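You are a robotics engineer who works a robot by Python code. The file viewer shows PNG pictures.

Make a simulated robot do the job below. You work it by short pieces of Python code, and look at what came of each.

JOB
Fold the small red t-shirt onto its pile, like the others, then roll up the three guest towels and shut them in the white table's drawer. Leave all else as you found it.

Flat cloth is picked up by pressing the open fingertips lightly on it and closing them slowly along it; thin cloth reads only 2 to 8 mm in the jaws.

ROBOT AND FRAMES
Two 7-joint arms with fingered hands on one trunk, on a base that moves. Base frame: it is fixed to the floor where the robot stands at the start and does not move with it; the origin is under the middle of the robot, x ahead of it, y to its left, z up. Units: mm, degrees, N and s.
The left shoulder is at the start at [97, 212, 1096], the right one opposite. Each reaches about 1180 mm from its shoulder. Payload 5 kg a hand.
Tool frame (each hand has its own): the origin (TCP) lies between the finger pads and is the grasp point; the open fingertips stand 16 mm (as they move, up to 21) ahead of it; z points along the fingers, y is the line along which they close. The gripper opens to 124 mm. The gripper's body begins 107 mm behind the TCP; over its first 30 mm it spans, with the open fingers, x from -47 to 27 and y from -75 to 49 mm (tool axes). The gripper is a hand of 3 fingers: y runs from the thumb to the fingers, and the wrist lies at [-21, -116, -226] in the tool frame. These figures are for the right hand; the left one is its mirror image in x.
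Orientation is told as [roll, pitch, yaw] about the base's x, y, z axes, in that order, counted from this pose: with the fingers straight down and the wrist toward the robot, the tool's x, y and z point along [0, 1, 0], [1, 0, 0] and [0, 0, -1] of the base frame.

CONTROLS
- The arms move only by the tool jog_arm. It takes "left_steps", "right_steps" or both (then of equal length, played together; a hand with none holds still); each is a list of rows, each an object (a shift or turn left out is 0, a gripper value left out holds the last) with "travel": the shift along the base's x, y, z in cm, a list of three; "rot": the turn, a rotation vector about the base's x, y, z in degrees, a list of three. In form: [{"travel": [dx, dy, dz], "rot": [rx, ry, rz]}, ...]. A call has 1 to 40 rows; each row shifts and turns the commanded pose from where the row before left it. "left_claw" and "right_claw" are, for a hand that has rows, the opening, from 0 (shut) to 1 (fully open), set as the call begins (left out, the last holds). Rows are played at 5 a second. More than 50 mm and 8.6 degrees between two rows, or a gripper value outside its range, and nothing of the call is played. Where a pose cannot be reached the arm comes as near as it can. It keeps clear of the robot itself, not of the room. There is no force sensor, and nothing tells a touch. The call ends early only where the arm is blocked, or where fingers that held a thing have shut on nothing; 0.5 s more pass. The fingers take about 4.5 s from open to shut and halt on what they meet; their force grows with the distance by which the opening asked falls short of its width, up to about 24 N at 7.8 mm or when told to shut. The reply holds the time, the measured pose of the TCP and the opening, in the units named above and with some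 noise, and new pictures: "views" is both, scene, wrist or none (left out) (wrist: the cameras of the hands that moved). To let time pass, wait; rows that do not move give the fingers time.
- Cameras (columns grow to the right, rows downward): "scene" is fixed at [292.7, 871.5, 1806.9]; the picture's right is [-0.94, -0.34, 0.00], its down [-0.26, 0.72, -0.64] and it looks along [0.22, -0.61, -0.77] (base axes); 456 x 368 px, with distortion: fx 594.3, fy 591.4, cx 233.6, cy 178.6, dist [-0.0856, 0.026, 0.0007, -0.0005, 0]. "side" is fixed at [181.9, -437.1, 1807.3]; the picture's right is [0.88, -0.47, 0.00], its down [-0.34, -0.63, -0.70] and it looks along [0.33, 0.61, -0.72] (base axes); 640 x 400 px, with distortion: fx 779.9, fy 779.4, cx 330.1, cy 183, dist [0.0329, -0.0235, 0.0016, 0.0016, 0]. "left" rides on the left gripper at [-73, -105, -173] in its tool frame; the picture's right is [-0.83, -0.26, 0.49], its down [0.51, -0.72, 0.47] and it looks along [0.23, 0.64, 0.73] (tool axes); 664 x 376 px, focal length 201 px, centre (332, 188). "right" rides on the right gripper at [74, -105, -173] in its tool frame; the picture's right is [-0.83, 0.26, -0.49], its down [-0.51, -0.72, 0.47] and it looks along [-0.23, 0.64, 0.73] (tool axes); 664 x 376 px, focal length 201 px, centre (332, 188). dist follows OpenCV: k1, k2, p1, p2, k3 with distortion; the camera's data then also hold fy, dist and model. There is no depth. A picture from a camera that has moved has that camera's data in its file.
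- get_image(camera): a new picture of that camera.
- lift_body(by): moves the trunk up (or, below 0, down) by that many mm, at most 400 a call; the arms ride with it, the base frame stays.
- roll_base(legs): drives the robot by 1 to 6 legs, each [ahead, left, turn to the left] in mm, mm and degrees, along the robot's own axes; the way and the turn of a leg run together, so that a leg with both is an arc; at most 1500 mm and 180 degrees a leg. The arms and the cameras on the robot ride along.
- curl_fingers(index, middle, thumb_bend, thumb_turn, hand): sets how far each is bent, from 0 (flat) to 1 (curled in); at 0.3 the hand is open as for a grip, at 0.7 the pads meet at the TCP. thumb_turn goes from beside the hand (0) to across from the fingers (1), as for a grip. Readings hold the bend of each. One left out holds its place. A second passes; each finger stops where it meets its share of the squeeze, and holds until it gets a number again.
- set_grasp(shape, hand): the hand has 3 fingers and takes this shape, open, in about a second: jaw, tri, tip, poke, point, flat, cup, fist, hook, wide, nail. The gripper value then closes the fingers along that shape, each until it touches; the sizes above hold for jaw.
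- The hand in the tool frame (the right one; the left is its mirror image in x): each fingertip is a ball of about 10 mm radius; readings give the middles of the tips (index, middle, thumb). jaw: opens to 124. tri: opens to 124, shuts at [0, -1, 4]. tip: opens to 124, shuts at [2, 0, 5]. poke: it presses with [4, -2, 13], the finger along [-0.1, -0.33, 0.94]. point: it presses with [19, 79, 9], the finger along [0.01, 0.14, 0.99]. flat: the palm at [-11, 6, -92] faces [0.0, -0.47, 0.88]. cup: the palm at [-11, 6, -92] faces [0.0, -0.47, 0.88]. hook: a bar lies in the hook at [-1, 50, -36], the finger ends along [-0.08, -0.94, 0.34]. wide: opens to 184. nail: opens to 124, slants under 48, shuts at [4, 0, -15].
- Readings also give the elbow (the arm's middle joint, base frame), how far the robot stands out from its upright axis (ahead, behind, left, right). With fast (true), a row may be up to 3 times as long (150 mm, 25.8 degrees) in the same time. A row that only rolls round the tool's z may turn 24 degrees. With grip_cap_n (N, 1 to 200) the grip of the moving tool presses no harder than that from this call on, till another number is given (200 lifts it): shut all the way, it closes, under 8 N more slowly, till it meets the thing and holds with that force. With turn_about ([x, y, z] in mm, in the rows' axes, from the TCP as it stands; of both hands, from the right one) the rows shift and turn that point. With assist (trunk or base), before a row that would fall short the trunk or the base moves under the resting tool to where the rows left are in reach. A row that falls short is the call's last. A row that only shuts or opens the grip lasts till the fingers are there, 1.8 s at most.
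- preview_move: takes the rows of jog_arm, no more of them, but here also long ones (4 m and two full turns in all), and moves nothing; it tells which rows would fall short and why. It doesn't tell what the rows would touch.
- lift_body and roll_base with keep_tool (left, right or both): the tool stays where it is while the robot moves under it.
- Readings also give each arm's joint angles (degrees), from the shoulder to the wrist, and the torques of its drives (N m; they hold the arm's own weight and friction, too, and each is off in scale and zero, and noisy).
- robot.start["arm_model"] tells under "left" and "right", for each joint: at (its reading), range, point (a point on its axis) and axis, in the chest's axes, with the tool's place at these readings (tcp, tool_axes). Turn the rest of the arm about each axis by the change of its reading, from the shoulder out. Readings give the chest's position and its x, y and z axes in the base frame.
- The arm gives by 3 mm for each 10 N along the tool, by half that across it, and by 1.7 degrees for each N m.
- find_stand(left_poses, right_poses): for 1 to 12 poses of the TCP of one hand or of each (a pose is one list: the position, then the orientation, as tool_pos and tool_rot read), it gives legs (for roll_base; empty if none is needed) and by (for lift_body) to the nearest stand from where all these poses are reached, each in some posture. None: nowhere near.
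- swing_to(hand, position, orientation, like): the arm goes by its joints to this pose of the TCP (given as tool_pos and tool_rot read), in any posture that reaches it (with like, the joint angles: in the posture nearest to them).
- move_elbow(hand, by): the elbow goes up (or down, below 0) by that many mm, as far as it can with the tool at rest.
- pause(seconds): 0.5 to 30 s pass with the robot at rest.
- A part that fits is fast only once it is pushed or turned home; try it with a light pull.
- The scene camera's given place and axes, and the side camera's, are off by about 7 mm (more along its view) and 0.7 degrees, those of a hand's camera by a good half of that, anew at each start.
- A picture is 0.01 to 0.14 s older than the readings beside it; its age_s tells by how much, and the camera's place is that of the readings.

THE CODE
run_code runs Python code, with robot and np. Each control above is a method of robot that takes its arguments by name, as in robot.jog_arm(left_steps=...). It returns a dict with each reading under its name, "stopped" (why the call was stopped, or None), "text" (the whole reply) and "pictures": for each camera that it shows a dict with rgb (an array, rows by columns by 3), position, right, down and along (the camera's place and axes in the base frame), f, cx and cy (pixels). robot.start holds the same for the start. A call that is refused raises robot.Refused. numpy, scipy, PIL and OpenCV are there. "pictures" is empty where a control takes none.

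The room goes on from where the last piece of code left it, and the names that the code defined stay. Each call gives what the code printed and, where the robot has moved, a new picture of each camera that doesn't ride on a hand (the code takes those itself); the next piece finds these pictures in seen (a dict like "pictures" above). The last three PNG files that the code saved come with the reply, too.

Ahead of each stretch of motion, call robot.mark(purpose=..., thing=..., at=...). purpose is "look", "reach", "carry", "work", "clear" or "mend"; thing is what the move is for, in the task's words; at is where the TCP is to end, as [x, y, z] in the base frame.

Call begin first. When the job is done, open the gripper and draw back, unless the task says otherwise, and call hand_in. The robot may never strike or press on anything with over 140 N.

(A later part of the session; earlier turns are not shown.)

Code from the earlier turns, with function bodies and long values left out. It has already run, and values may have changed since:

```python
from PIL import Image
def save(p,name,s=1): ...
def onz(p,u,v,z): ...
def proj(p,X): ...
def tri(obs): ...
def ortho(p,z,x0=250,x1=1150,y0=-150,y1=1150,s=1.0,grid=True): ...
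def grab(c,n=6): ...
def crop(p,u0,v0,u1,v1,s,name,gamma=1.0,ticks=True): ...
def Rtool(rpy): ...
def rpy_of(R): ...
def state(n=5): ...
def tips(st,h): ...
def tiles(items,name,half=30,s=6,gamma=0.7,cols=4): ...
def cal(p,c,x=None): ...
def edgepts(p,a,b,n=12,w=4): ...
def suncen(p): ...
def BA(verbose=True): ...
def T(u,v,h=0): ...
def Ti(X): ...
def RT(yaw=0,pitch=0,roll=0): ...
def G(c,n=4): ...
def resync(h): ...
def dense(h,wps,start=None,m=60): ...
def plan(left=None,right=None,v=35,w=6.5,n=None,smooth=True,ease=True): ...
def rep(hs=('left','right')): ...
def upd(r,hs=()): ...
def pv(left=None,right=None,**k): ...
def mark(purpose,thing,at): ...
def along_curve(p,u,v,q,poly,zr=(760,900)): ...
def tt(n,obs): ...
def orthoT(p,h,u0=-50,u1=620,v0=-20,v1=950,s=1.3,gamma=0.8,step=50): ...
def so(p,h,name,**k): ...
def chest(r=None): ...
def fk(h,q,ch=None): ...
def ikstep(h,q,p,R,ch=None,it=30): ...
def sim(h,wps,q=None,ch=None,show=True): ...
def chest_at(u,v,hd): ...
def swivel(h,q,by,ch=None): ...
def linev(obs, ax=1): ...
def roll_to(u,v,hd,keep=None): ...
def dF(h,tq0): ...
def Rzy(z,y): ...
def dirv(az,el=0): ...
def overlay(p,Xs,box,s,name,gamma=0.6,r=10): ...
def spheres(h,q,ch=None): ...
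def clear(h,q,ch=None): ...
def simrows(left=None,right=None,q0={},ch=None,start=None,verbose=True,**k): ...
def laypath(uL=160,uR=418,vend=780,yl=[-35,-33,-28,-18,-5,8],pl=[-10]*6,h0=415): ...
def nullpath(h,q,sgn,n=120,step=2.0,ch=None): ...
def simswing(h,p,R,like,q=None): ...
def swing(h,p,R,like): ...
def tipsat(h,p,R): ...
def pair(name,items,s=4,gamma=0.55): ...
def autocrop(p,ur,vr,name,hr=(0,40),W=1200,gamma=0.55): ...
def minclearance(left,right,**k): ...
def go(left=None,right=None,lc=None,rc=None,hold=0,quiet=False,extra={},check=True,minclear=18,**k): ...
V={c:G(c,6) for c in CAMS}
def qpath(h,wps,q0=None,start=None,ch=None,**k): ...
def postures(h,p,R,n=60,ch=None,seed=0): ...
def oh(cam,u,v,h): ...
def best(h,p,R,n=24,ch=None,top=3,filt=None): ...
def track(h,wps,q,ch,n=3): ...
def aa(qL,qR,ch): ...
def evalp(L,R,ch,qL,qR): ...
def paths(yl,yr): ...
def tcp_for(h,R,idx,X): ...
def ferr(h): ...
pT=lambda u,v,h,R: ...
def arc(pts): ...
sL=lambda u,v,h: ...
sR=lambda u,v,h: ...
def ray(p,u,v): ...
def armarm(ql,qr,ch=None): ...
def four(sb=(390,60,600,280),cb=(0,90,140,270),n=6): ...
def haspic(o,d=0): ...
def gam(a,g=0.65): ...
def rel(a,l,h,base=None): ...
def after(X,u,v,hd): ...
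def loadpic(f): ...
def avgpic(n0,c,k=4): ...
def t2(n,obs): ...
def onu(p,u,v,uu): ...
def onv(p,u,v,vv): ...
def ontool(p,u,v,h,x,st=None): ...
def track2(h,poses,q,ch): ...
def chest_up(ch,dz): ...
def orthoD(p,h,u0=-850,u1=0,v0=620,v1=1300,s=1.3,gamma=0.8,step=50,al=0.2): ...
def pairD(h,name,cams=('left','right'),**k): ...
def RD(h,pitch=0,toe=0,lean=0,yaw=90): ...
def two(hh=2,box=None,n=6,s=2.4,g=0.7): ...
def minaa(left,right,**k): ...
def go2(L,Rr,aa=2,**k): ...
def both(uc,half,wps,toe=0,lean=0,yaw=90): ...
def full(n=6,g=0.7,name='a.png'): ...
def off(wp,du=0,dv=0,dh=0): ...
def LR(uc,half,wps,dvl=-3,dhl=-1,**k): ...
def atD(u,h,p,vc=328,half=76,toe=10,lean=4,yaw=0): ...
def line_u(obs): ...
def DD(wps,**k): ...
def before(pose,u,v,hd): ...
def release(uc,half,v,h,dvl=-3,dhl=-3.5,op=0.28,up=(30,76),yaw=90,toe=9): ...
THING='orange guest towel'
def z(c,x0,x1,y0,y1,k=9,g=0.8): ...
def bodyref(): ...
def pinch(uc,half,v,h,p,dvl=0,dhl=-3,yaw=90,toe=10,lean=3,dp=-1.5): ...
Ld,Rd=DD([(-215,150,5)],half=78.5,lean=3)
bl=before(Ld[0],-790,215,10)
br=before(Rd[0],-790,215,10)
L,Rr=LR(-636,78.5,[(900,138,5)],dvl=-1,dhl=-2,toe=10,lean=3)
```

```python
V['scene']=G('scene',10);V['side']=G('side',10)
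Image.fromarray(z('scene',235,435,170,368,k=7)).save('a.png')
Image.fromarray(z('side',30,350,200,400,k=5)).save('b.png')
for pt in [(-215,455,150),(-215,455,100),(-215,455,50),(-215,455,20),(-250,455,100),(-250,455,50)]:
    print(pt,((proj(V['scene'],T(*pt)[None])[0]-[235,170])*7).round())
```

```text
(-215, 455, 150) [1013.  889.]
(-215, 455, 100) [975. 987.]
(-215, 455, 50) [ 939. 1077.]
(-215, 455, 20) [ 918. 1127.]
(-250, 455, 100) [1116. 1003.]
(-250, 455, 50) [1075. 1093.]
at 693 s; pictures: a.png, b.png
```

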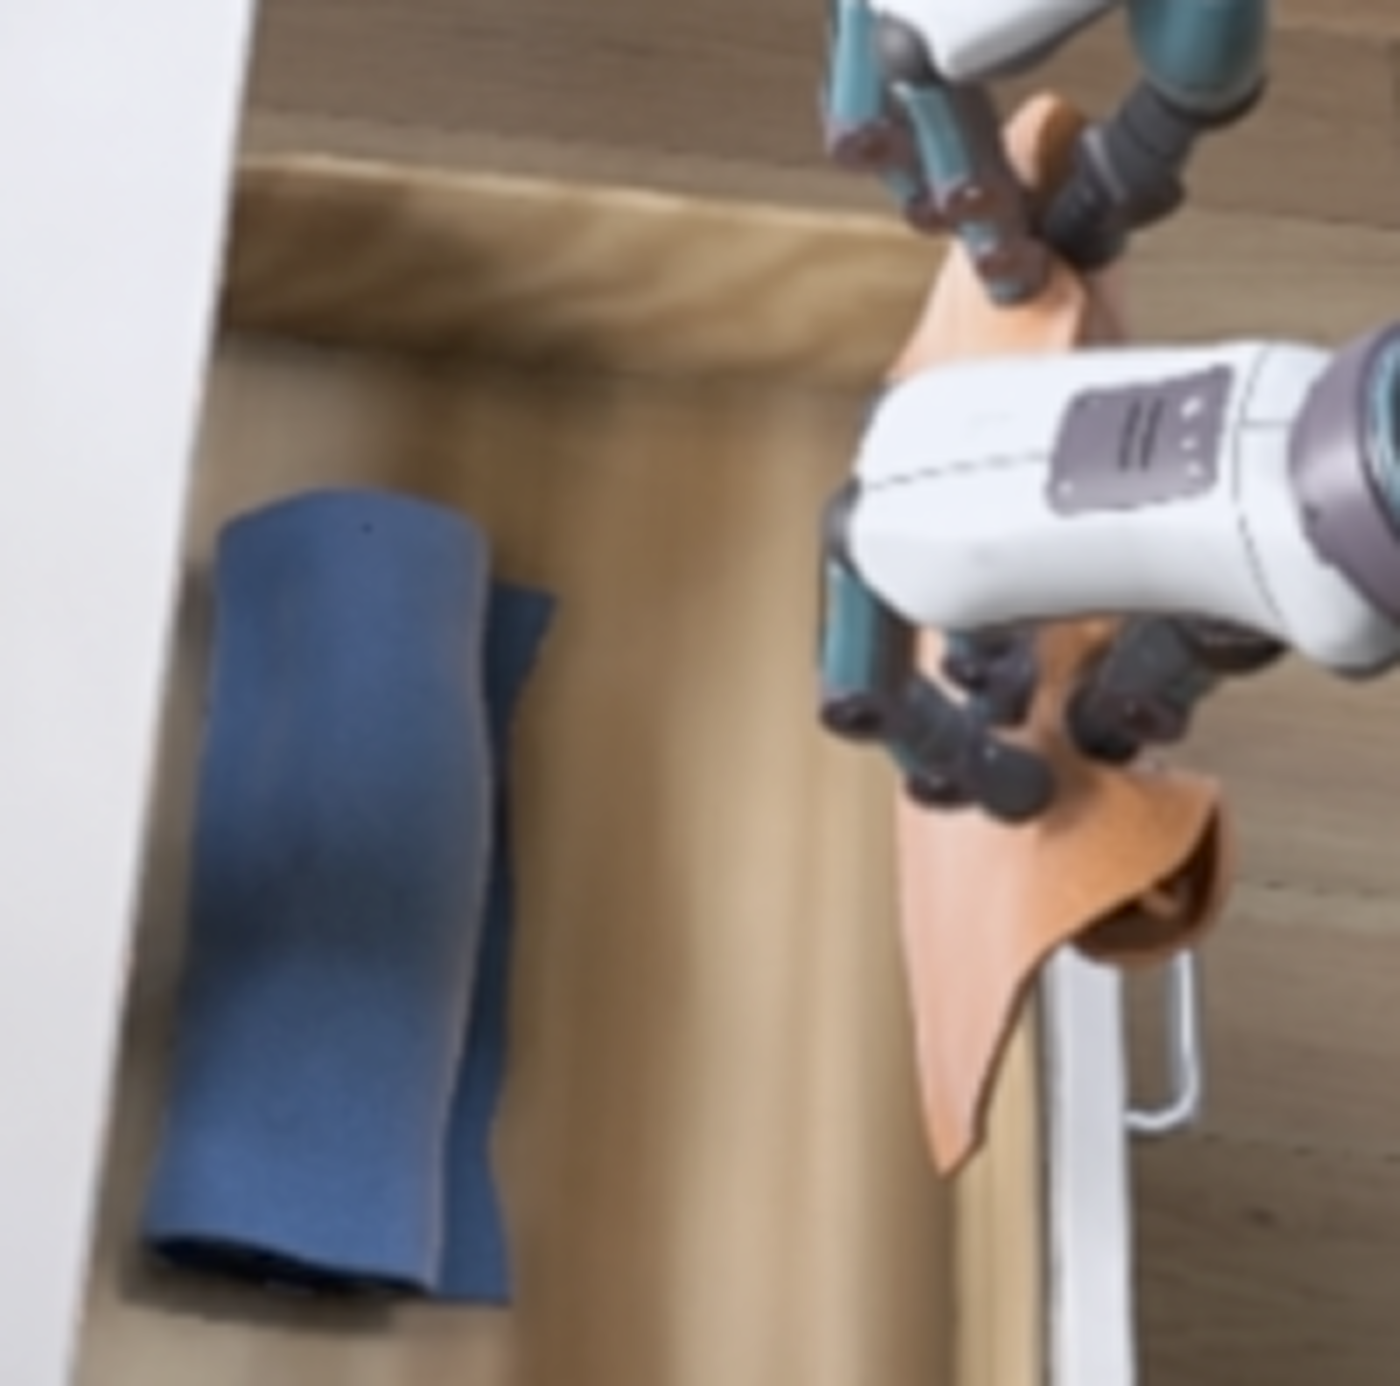

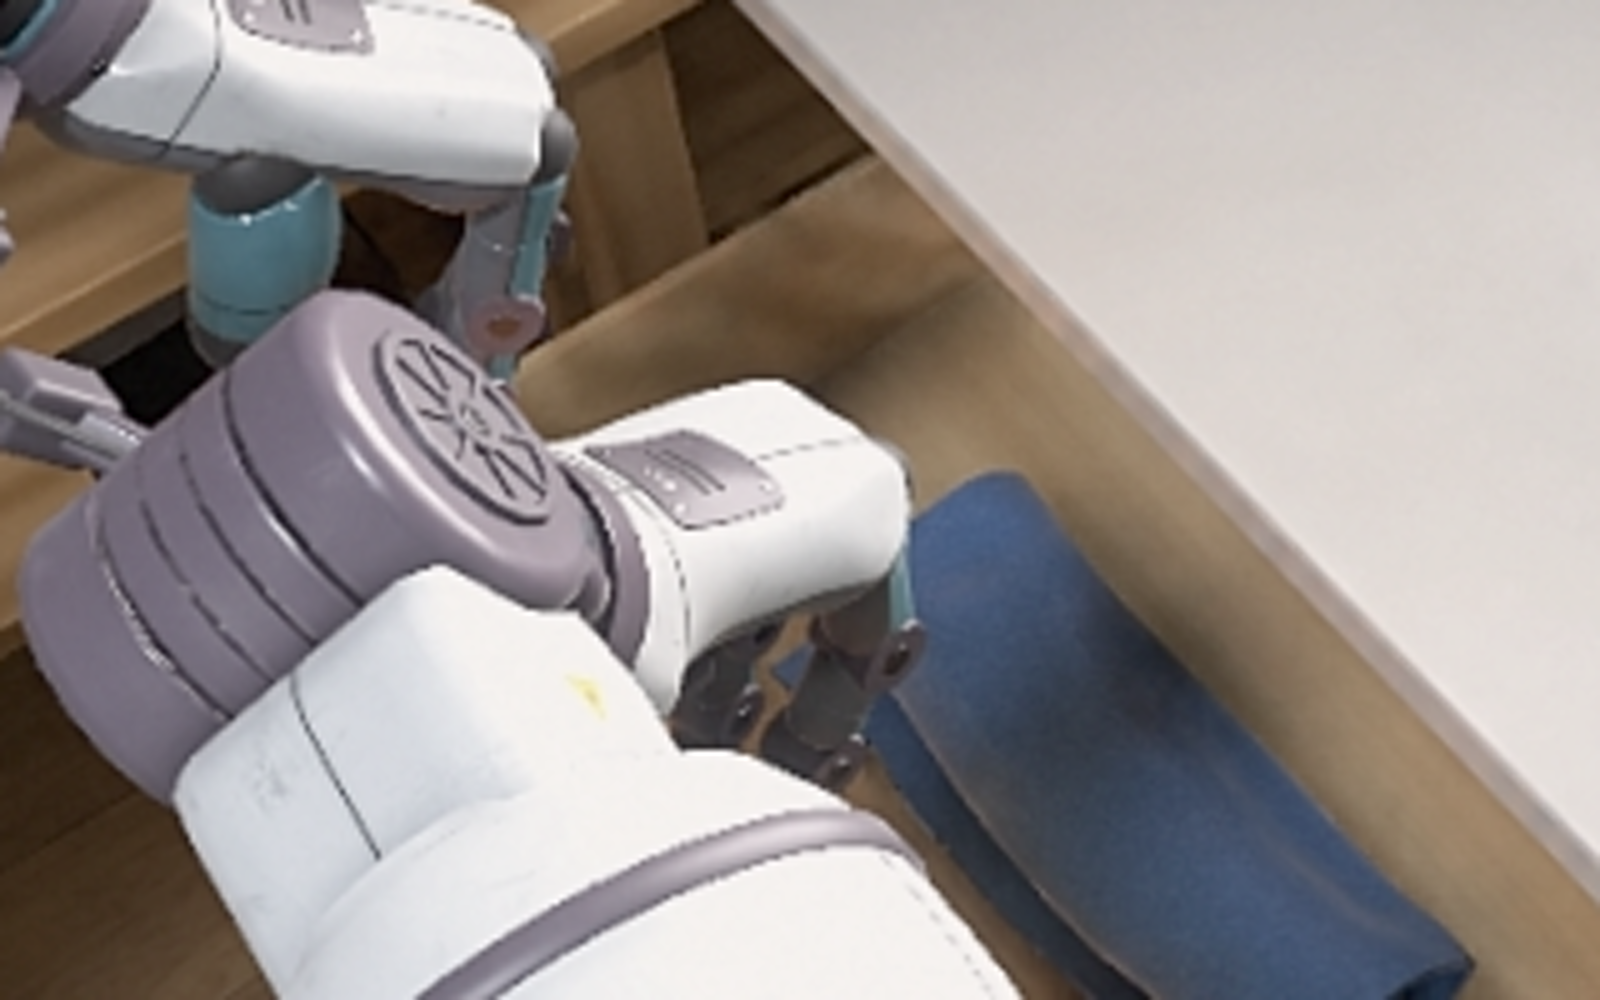

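```python
wp=[(-203,70,5),(-190,12,5),(-160,-28,5),(-128,-58,4)]
L,Rr=DD(wp,half=78,lean=3,vc=331)
simrows(L,Rr,v=22)
for w in [(-128,-70,4),(-150,-80,4),(-170,-92,4),(-170,-92,10),(-180,-98,10),(-180,-98,14),(-170,-92,-5),(-160,-90,-10)]:
    L2,R2=DD([w],half=78,lean=3,vc=331)
    print(w);simrows(L+L2,Rr+R2,v=22)
```

```text
left 13 rows err 0.1 clear (62, 'hand', 'table', 12) q [ 51.  33. -58.  93.  31. -57.  33.] elb [-586.  706.  221.] wr [-221.  459.  174.]
right 13 rows err 0.1 clear (62, 'hand', 'table', 12) q [ 58.  37. -73.  99.  20. -65.  70.] elb [-397. -194.  259.] wr [-221.  203.  174.]
  arm-arm (5, 'cam', 'cam', 0)
(-128, -70, 4)
left 13 rows err 0.1 clear (61, 'hand', 'table', 12) q [ 50.  33. -58.  92.  30. -56.  33.] elb [-587.  702.  217.] wr [-221.  459.  162.]
right 13 rows err 0.1 clear (61, 'hand', 'table', 12) q [ 57.  37. -73.  98.  20. -64.  70.] elb [-399. -192.  255.] wr [-221.  203.  162.]
  arm-arm (5, 'cam', 'cam', 0)
(-150, -80, 4)
left 14 rows err 0.1 clear (62, 'hand', 'table', 11) q [ 48.  34. -58.  94.  29. -55.  34.] elb [-603.  709.  213.] wr [-243.  459.  152.]
right 14 rows err 0.1 clear (62, 'hand', 'table', 11) q [ 55.  37. -74. 100.  17. -64.  72.] elb [-409. -196.  248.] wr [-243.  203.  152.]
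  arm-arm (5, 'cam', 'cam', 0)
(-170, -92, 4)
left 15 rows err 0.1 clear (61, 'hand', 'dfront', 14) q [ 46.  35. -59.  96.  27. -55.  36.] elb [-619.  713.  209.] wr [-263.  459.  140.]
right 15 rows err 0.2 clear (61, 'hand', 'dfront', 14) q [ 54.  37. -74. 101.  15. -64.  73.] elb [-418. -199.  241.] wr [-263.  203.  140.]
  arm-arm (5, 'cam', 'cam', 0)
(-170, -92, 10)
left 15 rows err 0.1 clear (61, 'hand', 'table', 11) q [ 49.  34. -60.  93.  33. -60.  33.] elb [-597.  706.  215.] wr [-238.  455.  149.]
right 15 rows err 0.1 clear (61, 'hand', 'table', 11) q [ 56.  36. -74.  99.  24. -66.  69.] elb [-405. -191.  248.] wr [-238.  207.  149.]
  arm-arm (0, 'cam', 'cam', 14)
(-180, -98, 10)
left 16 rows err 0.1 clear (59, 'hand', 'dfront', 15) q [ 48.  34. -60.  94.  32. -60.  34.] elb [-605.  709.  213.] wr [-248.  455.  143.]
right 16 rows err 0.1 clear (59, 'hand', 'dfront', 15) q [ 55.  36. -74.  99.  23. -66.  70.] elb [-410. -193.  244.] wr [-248.  207.  143.]
  arm-arm (0, 'cam', 'cam', 14)
(-180, -98, 14)
left 16 rows err 0.1 clear (60, 'hand', 'table', 12) q [ 50.  33. -60.  92.  35. -63.  32.] elb [-590.  703.  216.] wr [-232.  452.  147.]
right 16 rows err 0.1 clear (60, 'hand', 'table', 12) q [ 56.  36. -74.  98.  28. -67.  67.] elb [-402. -186.  248.] wr [-231.  210.  148.]
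  arm-arm (-5, 'cam', 'cam', 15)
(-170, -92, -5)
left 15 rows err 0.1 clear (46, 'hand', 'dfront', 14) q [ 41.  36. -56.  98.  18. -47.  40.] elb [-653.  718.  198.] wr [-297.  465.  121.]
right 15 rows err 0.1 clear (46, 'hand', 'dfront', 14) q [ 50.  38. -74. 103.   2. -62.  79.] elb [-439. -209.  229.] wr [-297.  197.  121.]
  arm-arm (5, 'cam', 'cam', 0)
(-160, -90, -10)
left 15 rows err 0.1 clear (47, 'hand', 'dfront', 14) q [ 39.  36. -55.  98.  12. -42.  41.] elb [-665.  714.  191.] wr [-305.  468.  110.]
right 15 rows err 0.1 clear (47, 'hand', 'dfront', 14) q [ 49.  38. -74. 103.  -5. -61.  82.] elb [-447. -210.  224.] wr [-305.  194.  111.]
  arm-arm (5, 'cam', 'cam', 0)
at 693 s; pictures: none, as the robot has not moved
```

```python
wp=[(-203,70,5),(-190,12,5),(-160,-28,4),(-130,-56,3)]
L,Rr=DD(wp,half=78,lean=3,vc=331)
mark('carry',THING,Rr[-1][0])
go2(L,Rr,aa=-10,v=22)
full()
V['scene']=G('scene',10)
Image.fromarray(z('scene',235,435,170,368,k=6)).save('b.png')
```

```text
t 695.6 rows 13 clear (66, 'hand', 'table', 'left', 12)
left T [-129.7  409.1  -55.8] base [316.  315.7 720.2] rot [-3.0, 3.2, 2.1] err [0.3 0.2 0.2] 0.3 w 0.0 
   tips [[-11.4, 4.5, 5.4], [15.8, -2.5, 3.0], [-8.1, -20.7, 4.0]] tip h [-60.8 -59.5 -58.2] 
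   q [50.0, 33.3, -57.4, 94.0, 29.9, -56.8, 33.7] tq [28.03, 6.42, 19.53, 13.06, -0.38, 0.99, 0.0] elb [-196.2, 512.2, 995.2]
right T [-130.2  253.5  -55.7] base [347.5 163.3 720.3] rot [2.8, 3.2, 21.6] err [-0.3  0.5  0.3] 0.4 w 0.0 
   tips [[9.1, 0.3, 4.1], [-15.5, 2.0, 5.3], [-2.0, -19.1, 1.9]] tip h [-59.4 -61.9 -56.6] 
   q [57.1, 37.0, -72.6, 100.0, 19.0, -65.3, 70.2] tq [43.14, 13.54, 18.67, 13.02, -0.96, 0.28, -0.26] elb [175.0, -331.0, 1032.0]
at 696 s; pictures: scene, side, a.png, b.png
```

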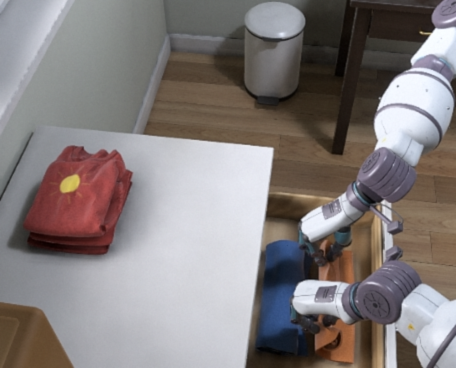

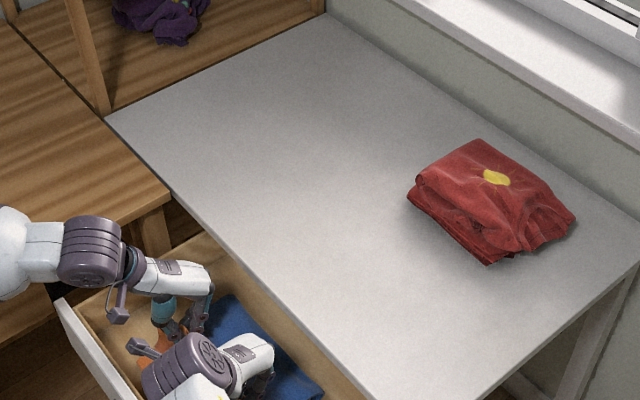

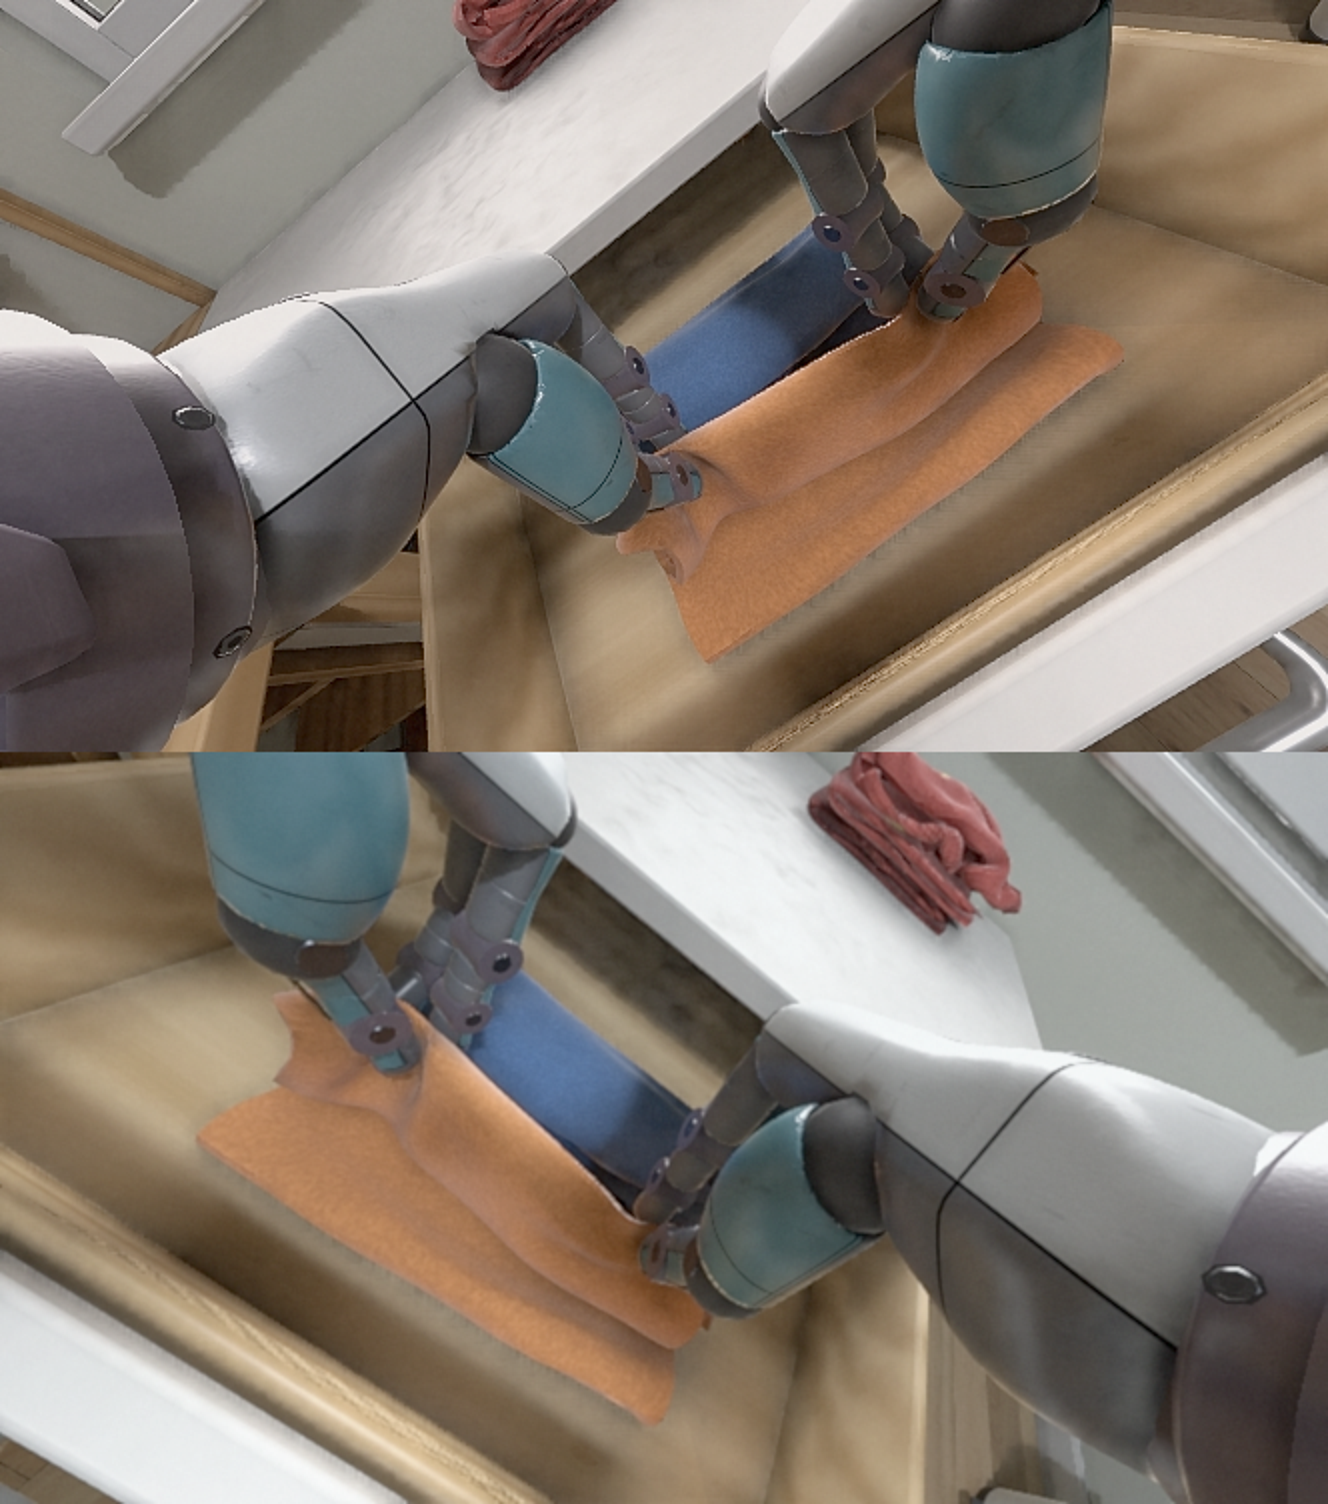

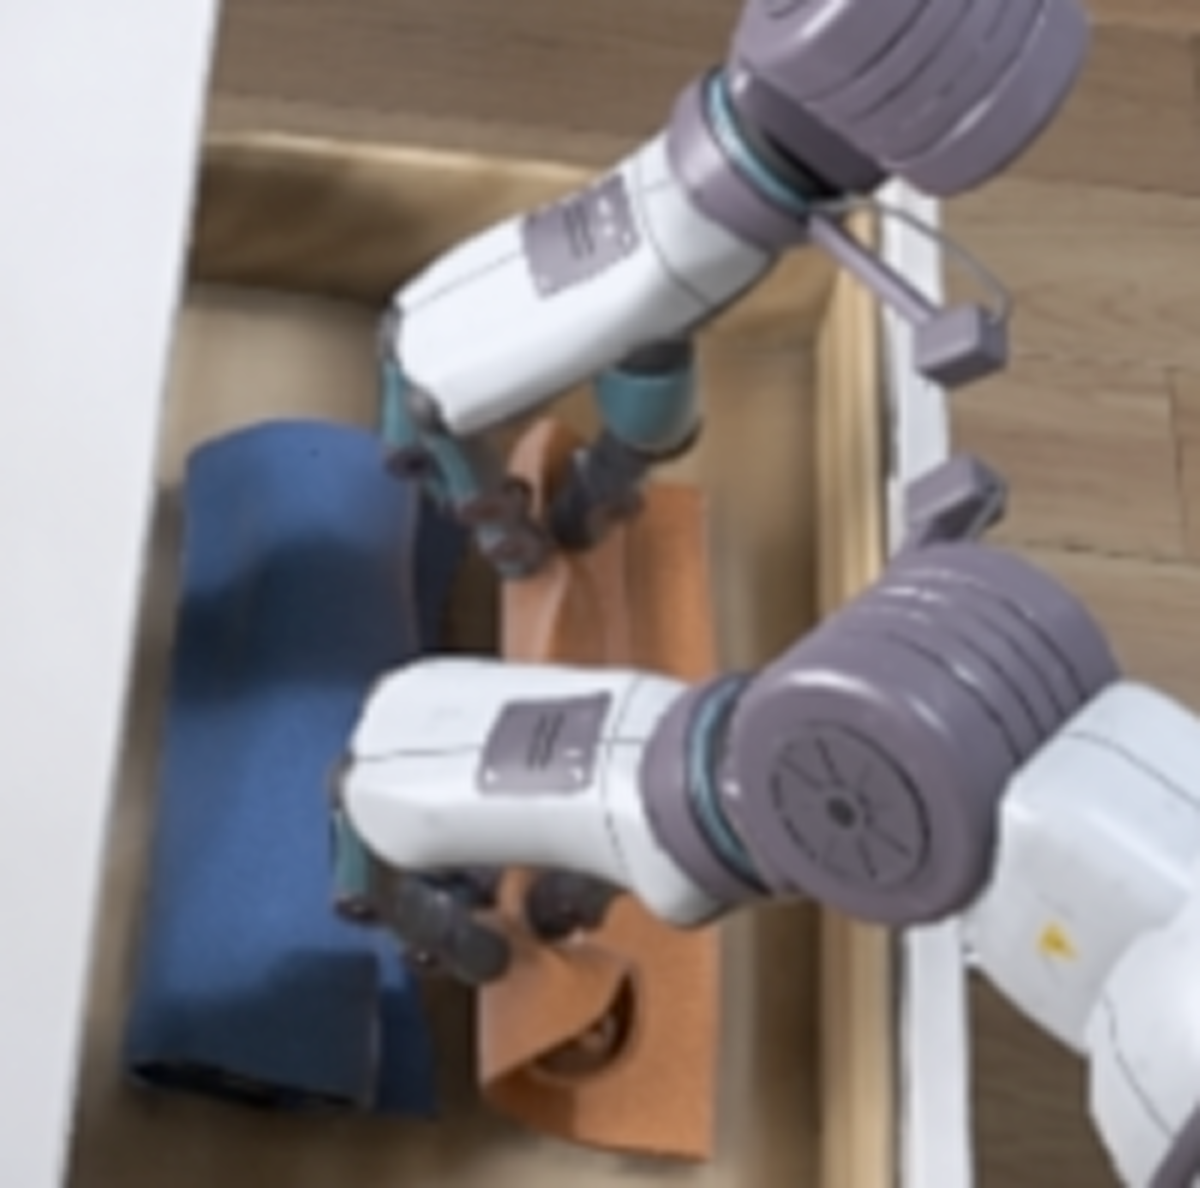

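```python
def pairT(h,name,cams=('left','right'),**k): Image.fromarray(np.vstack([orthoT(V[c],h,**k) for c in cams])).save(name)
pairT(-130,'a.png',cams=('left','right','scene'),u0=-270,u1=-60,v0=140,v1=520,s=2.6,gamma=0.7)
pairT(-100,'b.png',cams=('left','right','scene'),u0=-270,u1=-60,v0=140,v1=520,s=2.6,gamma=0.7)
Image.fromarray(np.hstack([z('left',290,390,230,340,k=8),z('right',90,190,100,210,k=8)])).save('c.png')
```

```text
at 696 s; pictures: a.png, b.png, c.png
```

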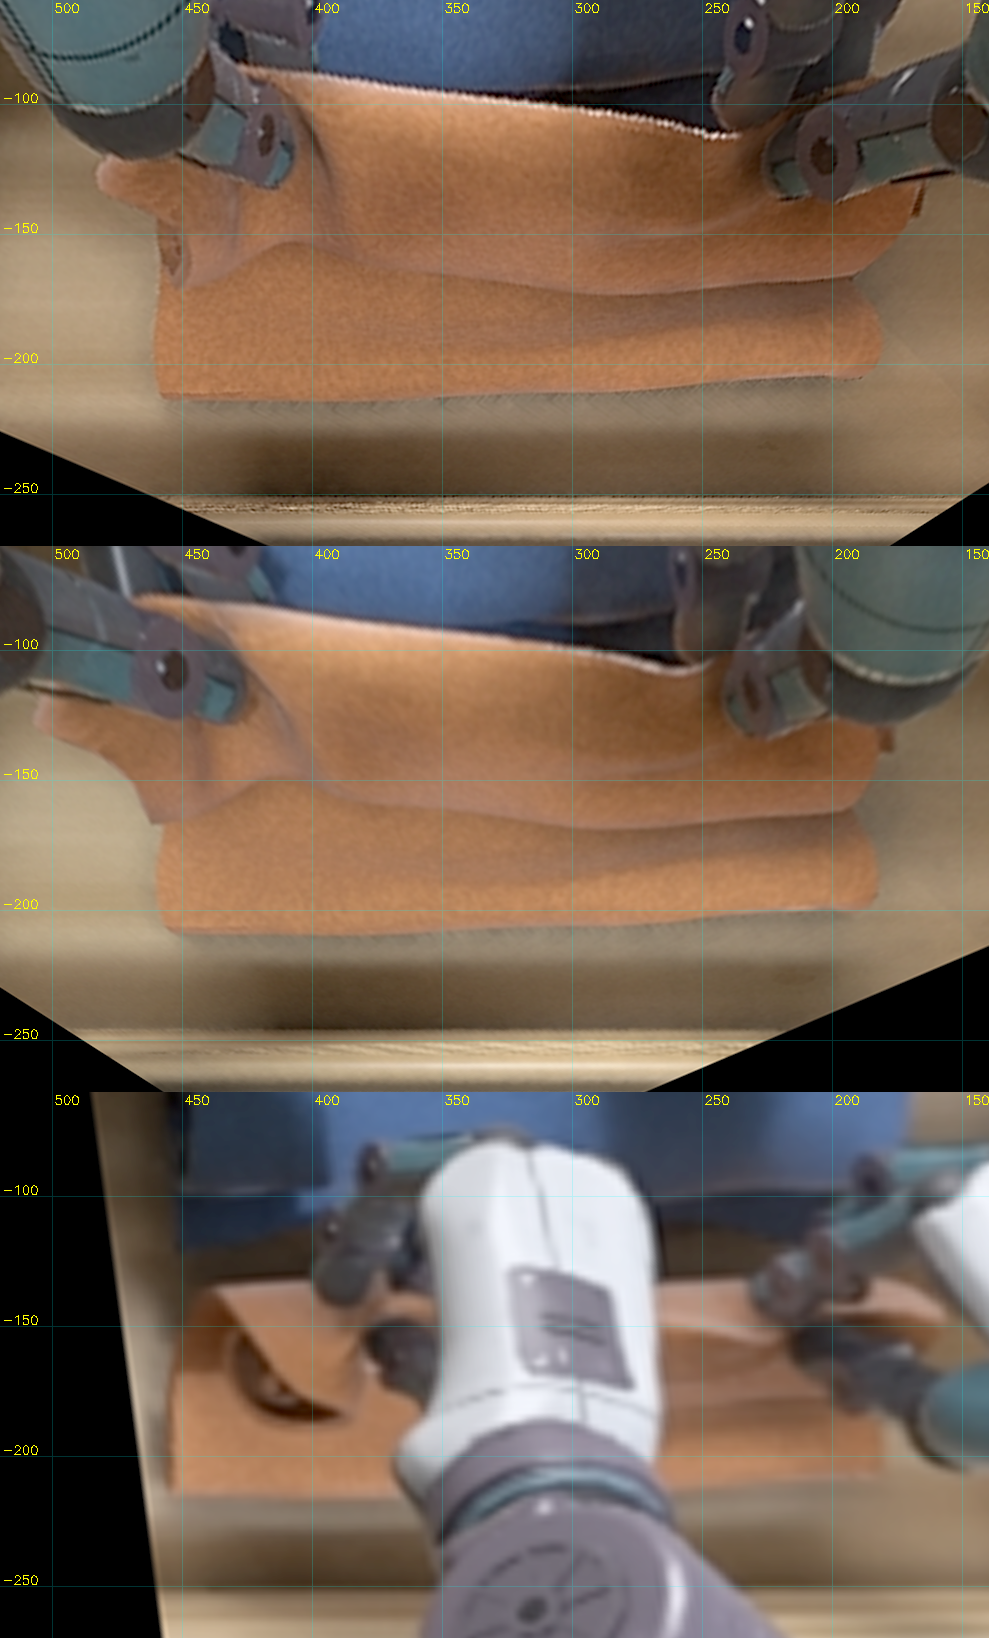

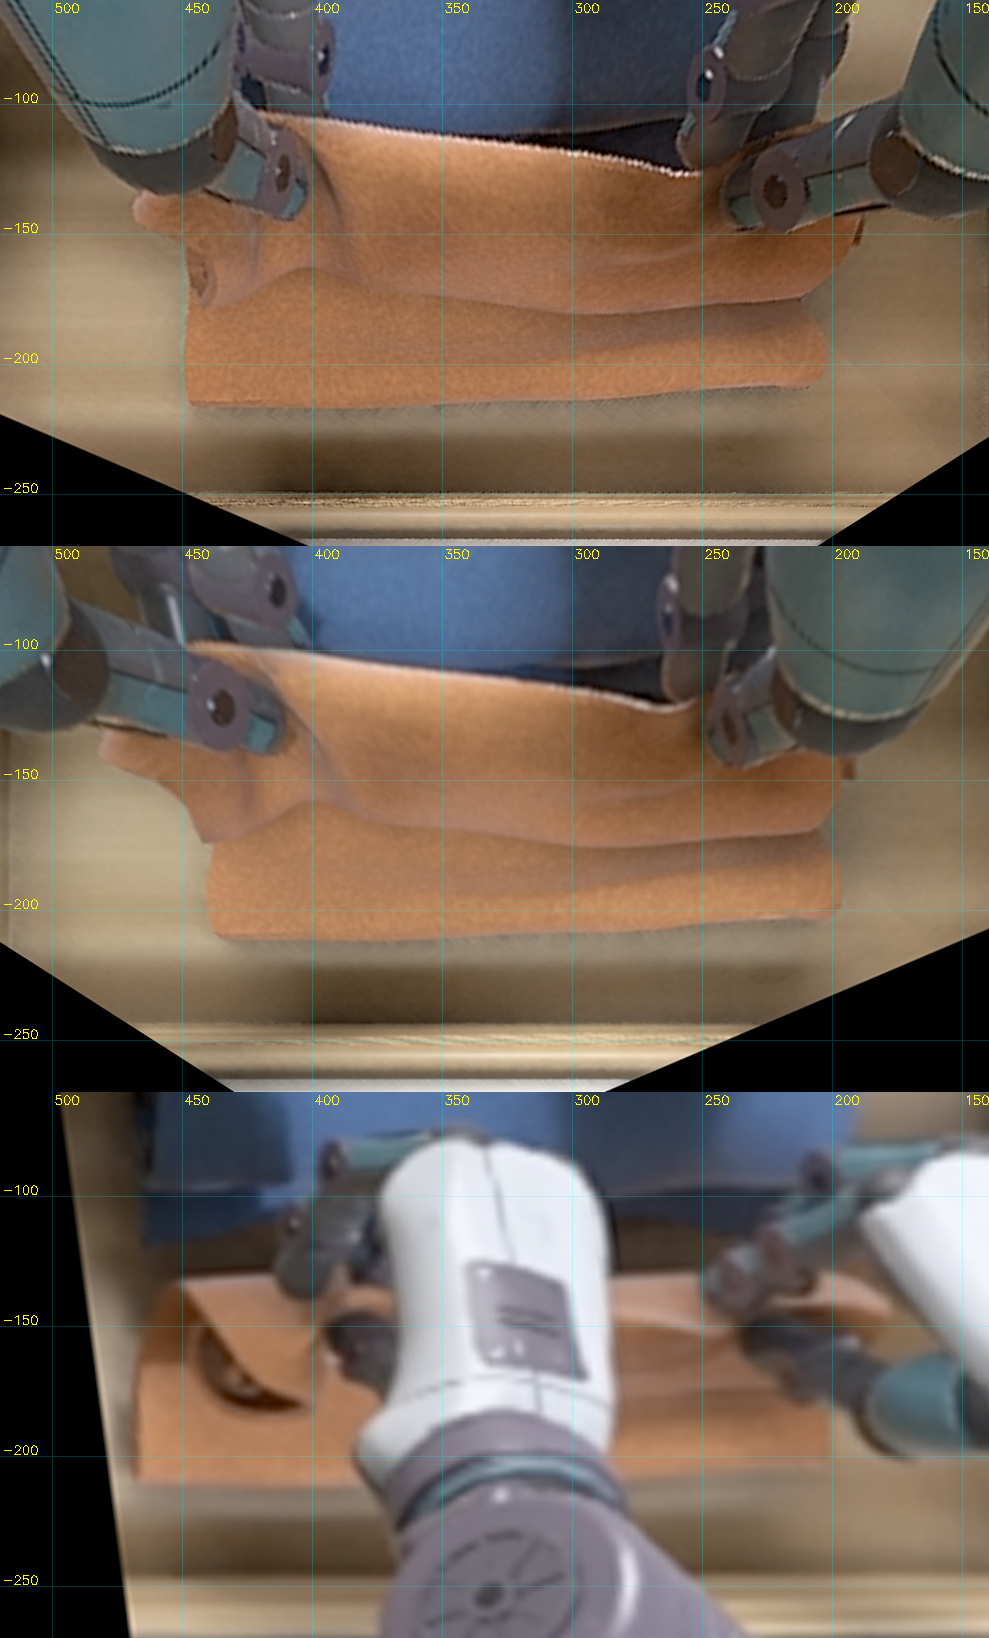

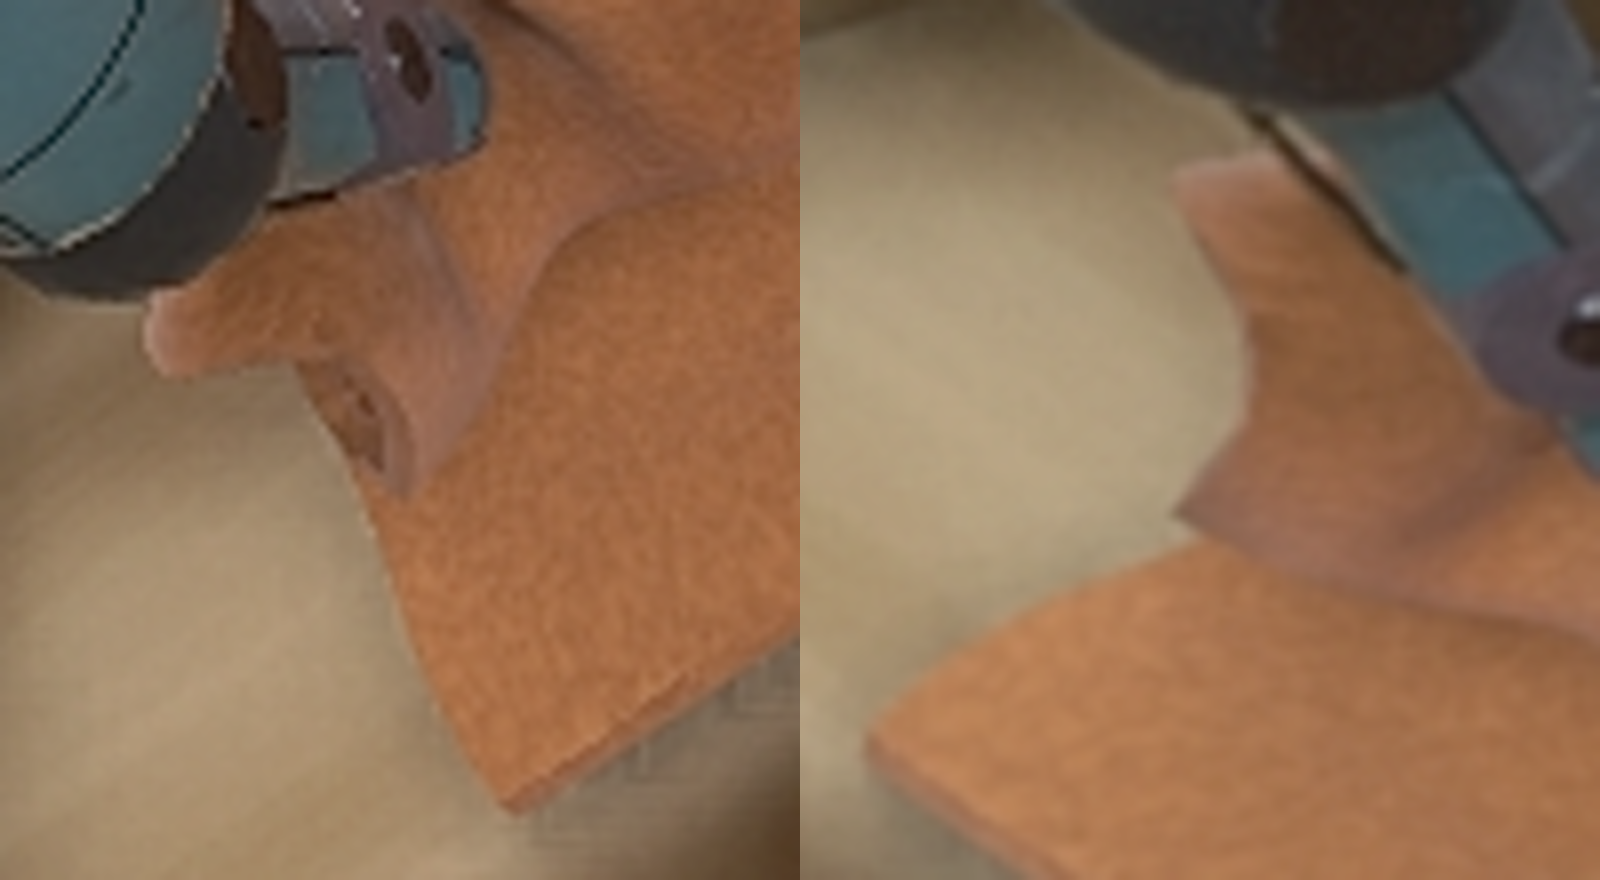

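```python
L,Rr=DD([(-116,-57,1),(-108,-62,-2),(-112,-69,-6)],half=78,lean=3,vc=331)
mark('work',THING,Rr[-1][0])
go2(L,Rr,aa=-10,v=10,w=4)
full();V['scene']=G('scene',10)
pairT(-130,'b.png',cams=('left','right','scene'),u0=-270,u1=-60,v0=140,v1=520,s=2.6,gamma=0.7)
Image.fromarray(z('scene',245,385,215,368,k=8)).save('c.png')
```

```text
t 697.1 rows 5 clear (51, 'hand', 'table', 'left', 2)
left T [-112.3  408.8  -68.1] base [333.1 319.  707.9] rot [-3.1, -5.9, 1.7] err [-0.3 -0.2  0.9] 0.2 w 0.0 
   tips [[-11.4, 4.5, 5.4], [15.8, -2.5, 3.0], [-8.1, -20.7, 4.0]] tip h [-72.4 -72.2 -73.8] 
   q [46.1, 33.1, -55.6, 92.9, 22.1, -46.5, 35.4] tq [27.26, 6.46, 18.14, 13.38, -0.29, 1.17, 0.02] elb [-217.1, 503.1, 979.9]
right T [-112.   252.8  -68.4] base [365.4 166.3 707.6] rot [3.0, -6.0, 21.6] err [ 0.  -0.2  0.6] 0.2 w 0.0 
   tips [[9.1, 0.3, 4.1], [-15.5, 2.0, 5.3], [-2.0, -19.1, 1.9]] tip h [-72.  -74.3 -72.4] 
   q [54.1, 37.0, -72.8, 99.0, 6.1, -60.0, 75.7] tq [40.64, 12.78, 18.39, 13.13, -0.93, 0.12, -0.31] elb [160.0, -338.1, 1020.2]
at 697 s; pictures: scene, side, a.png, b.png, c.png
```

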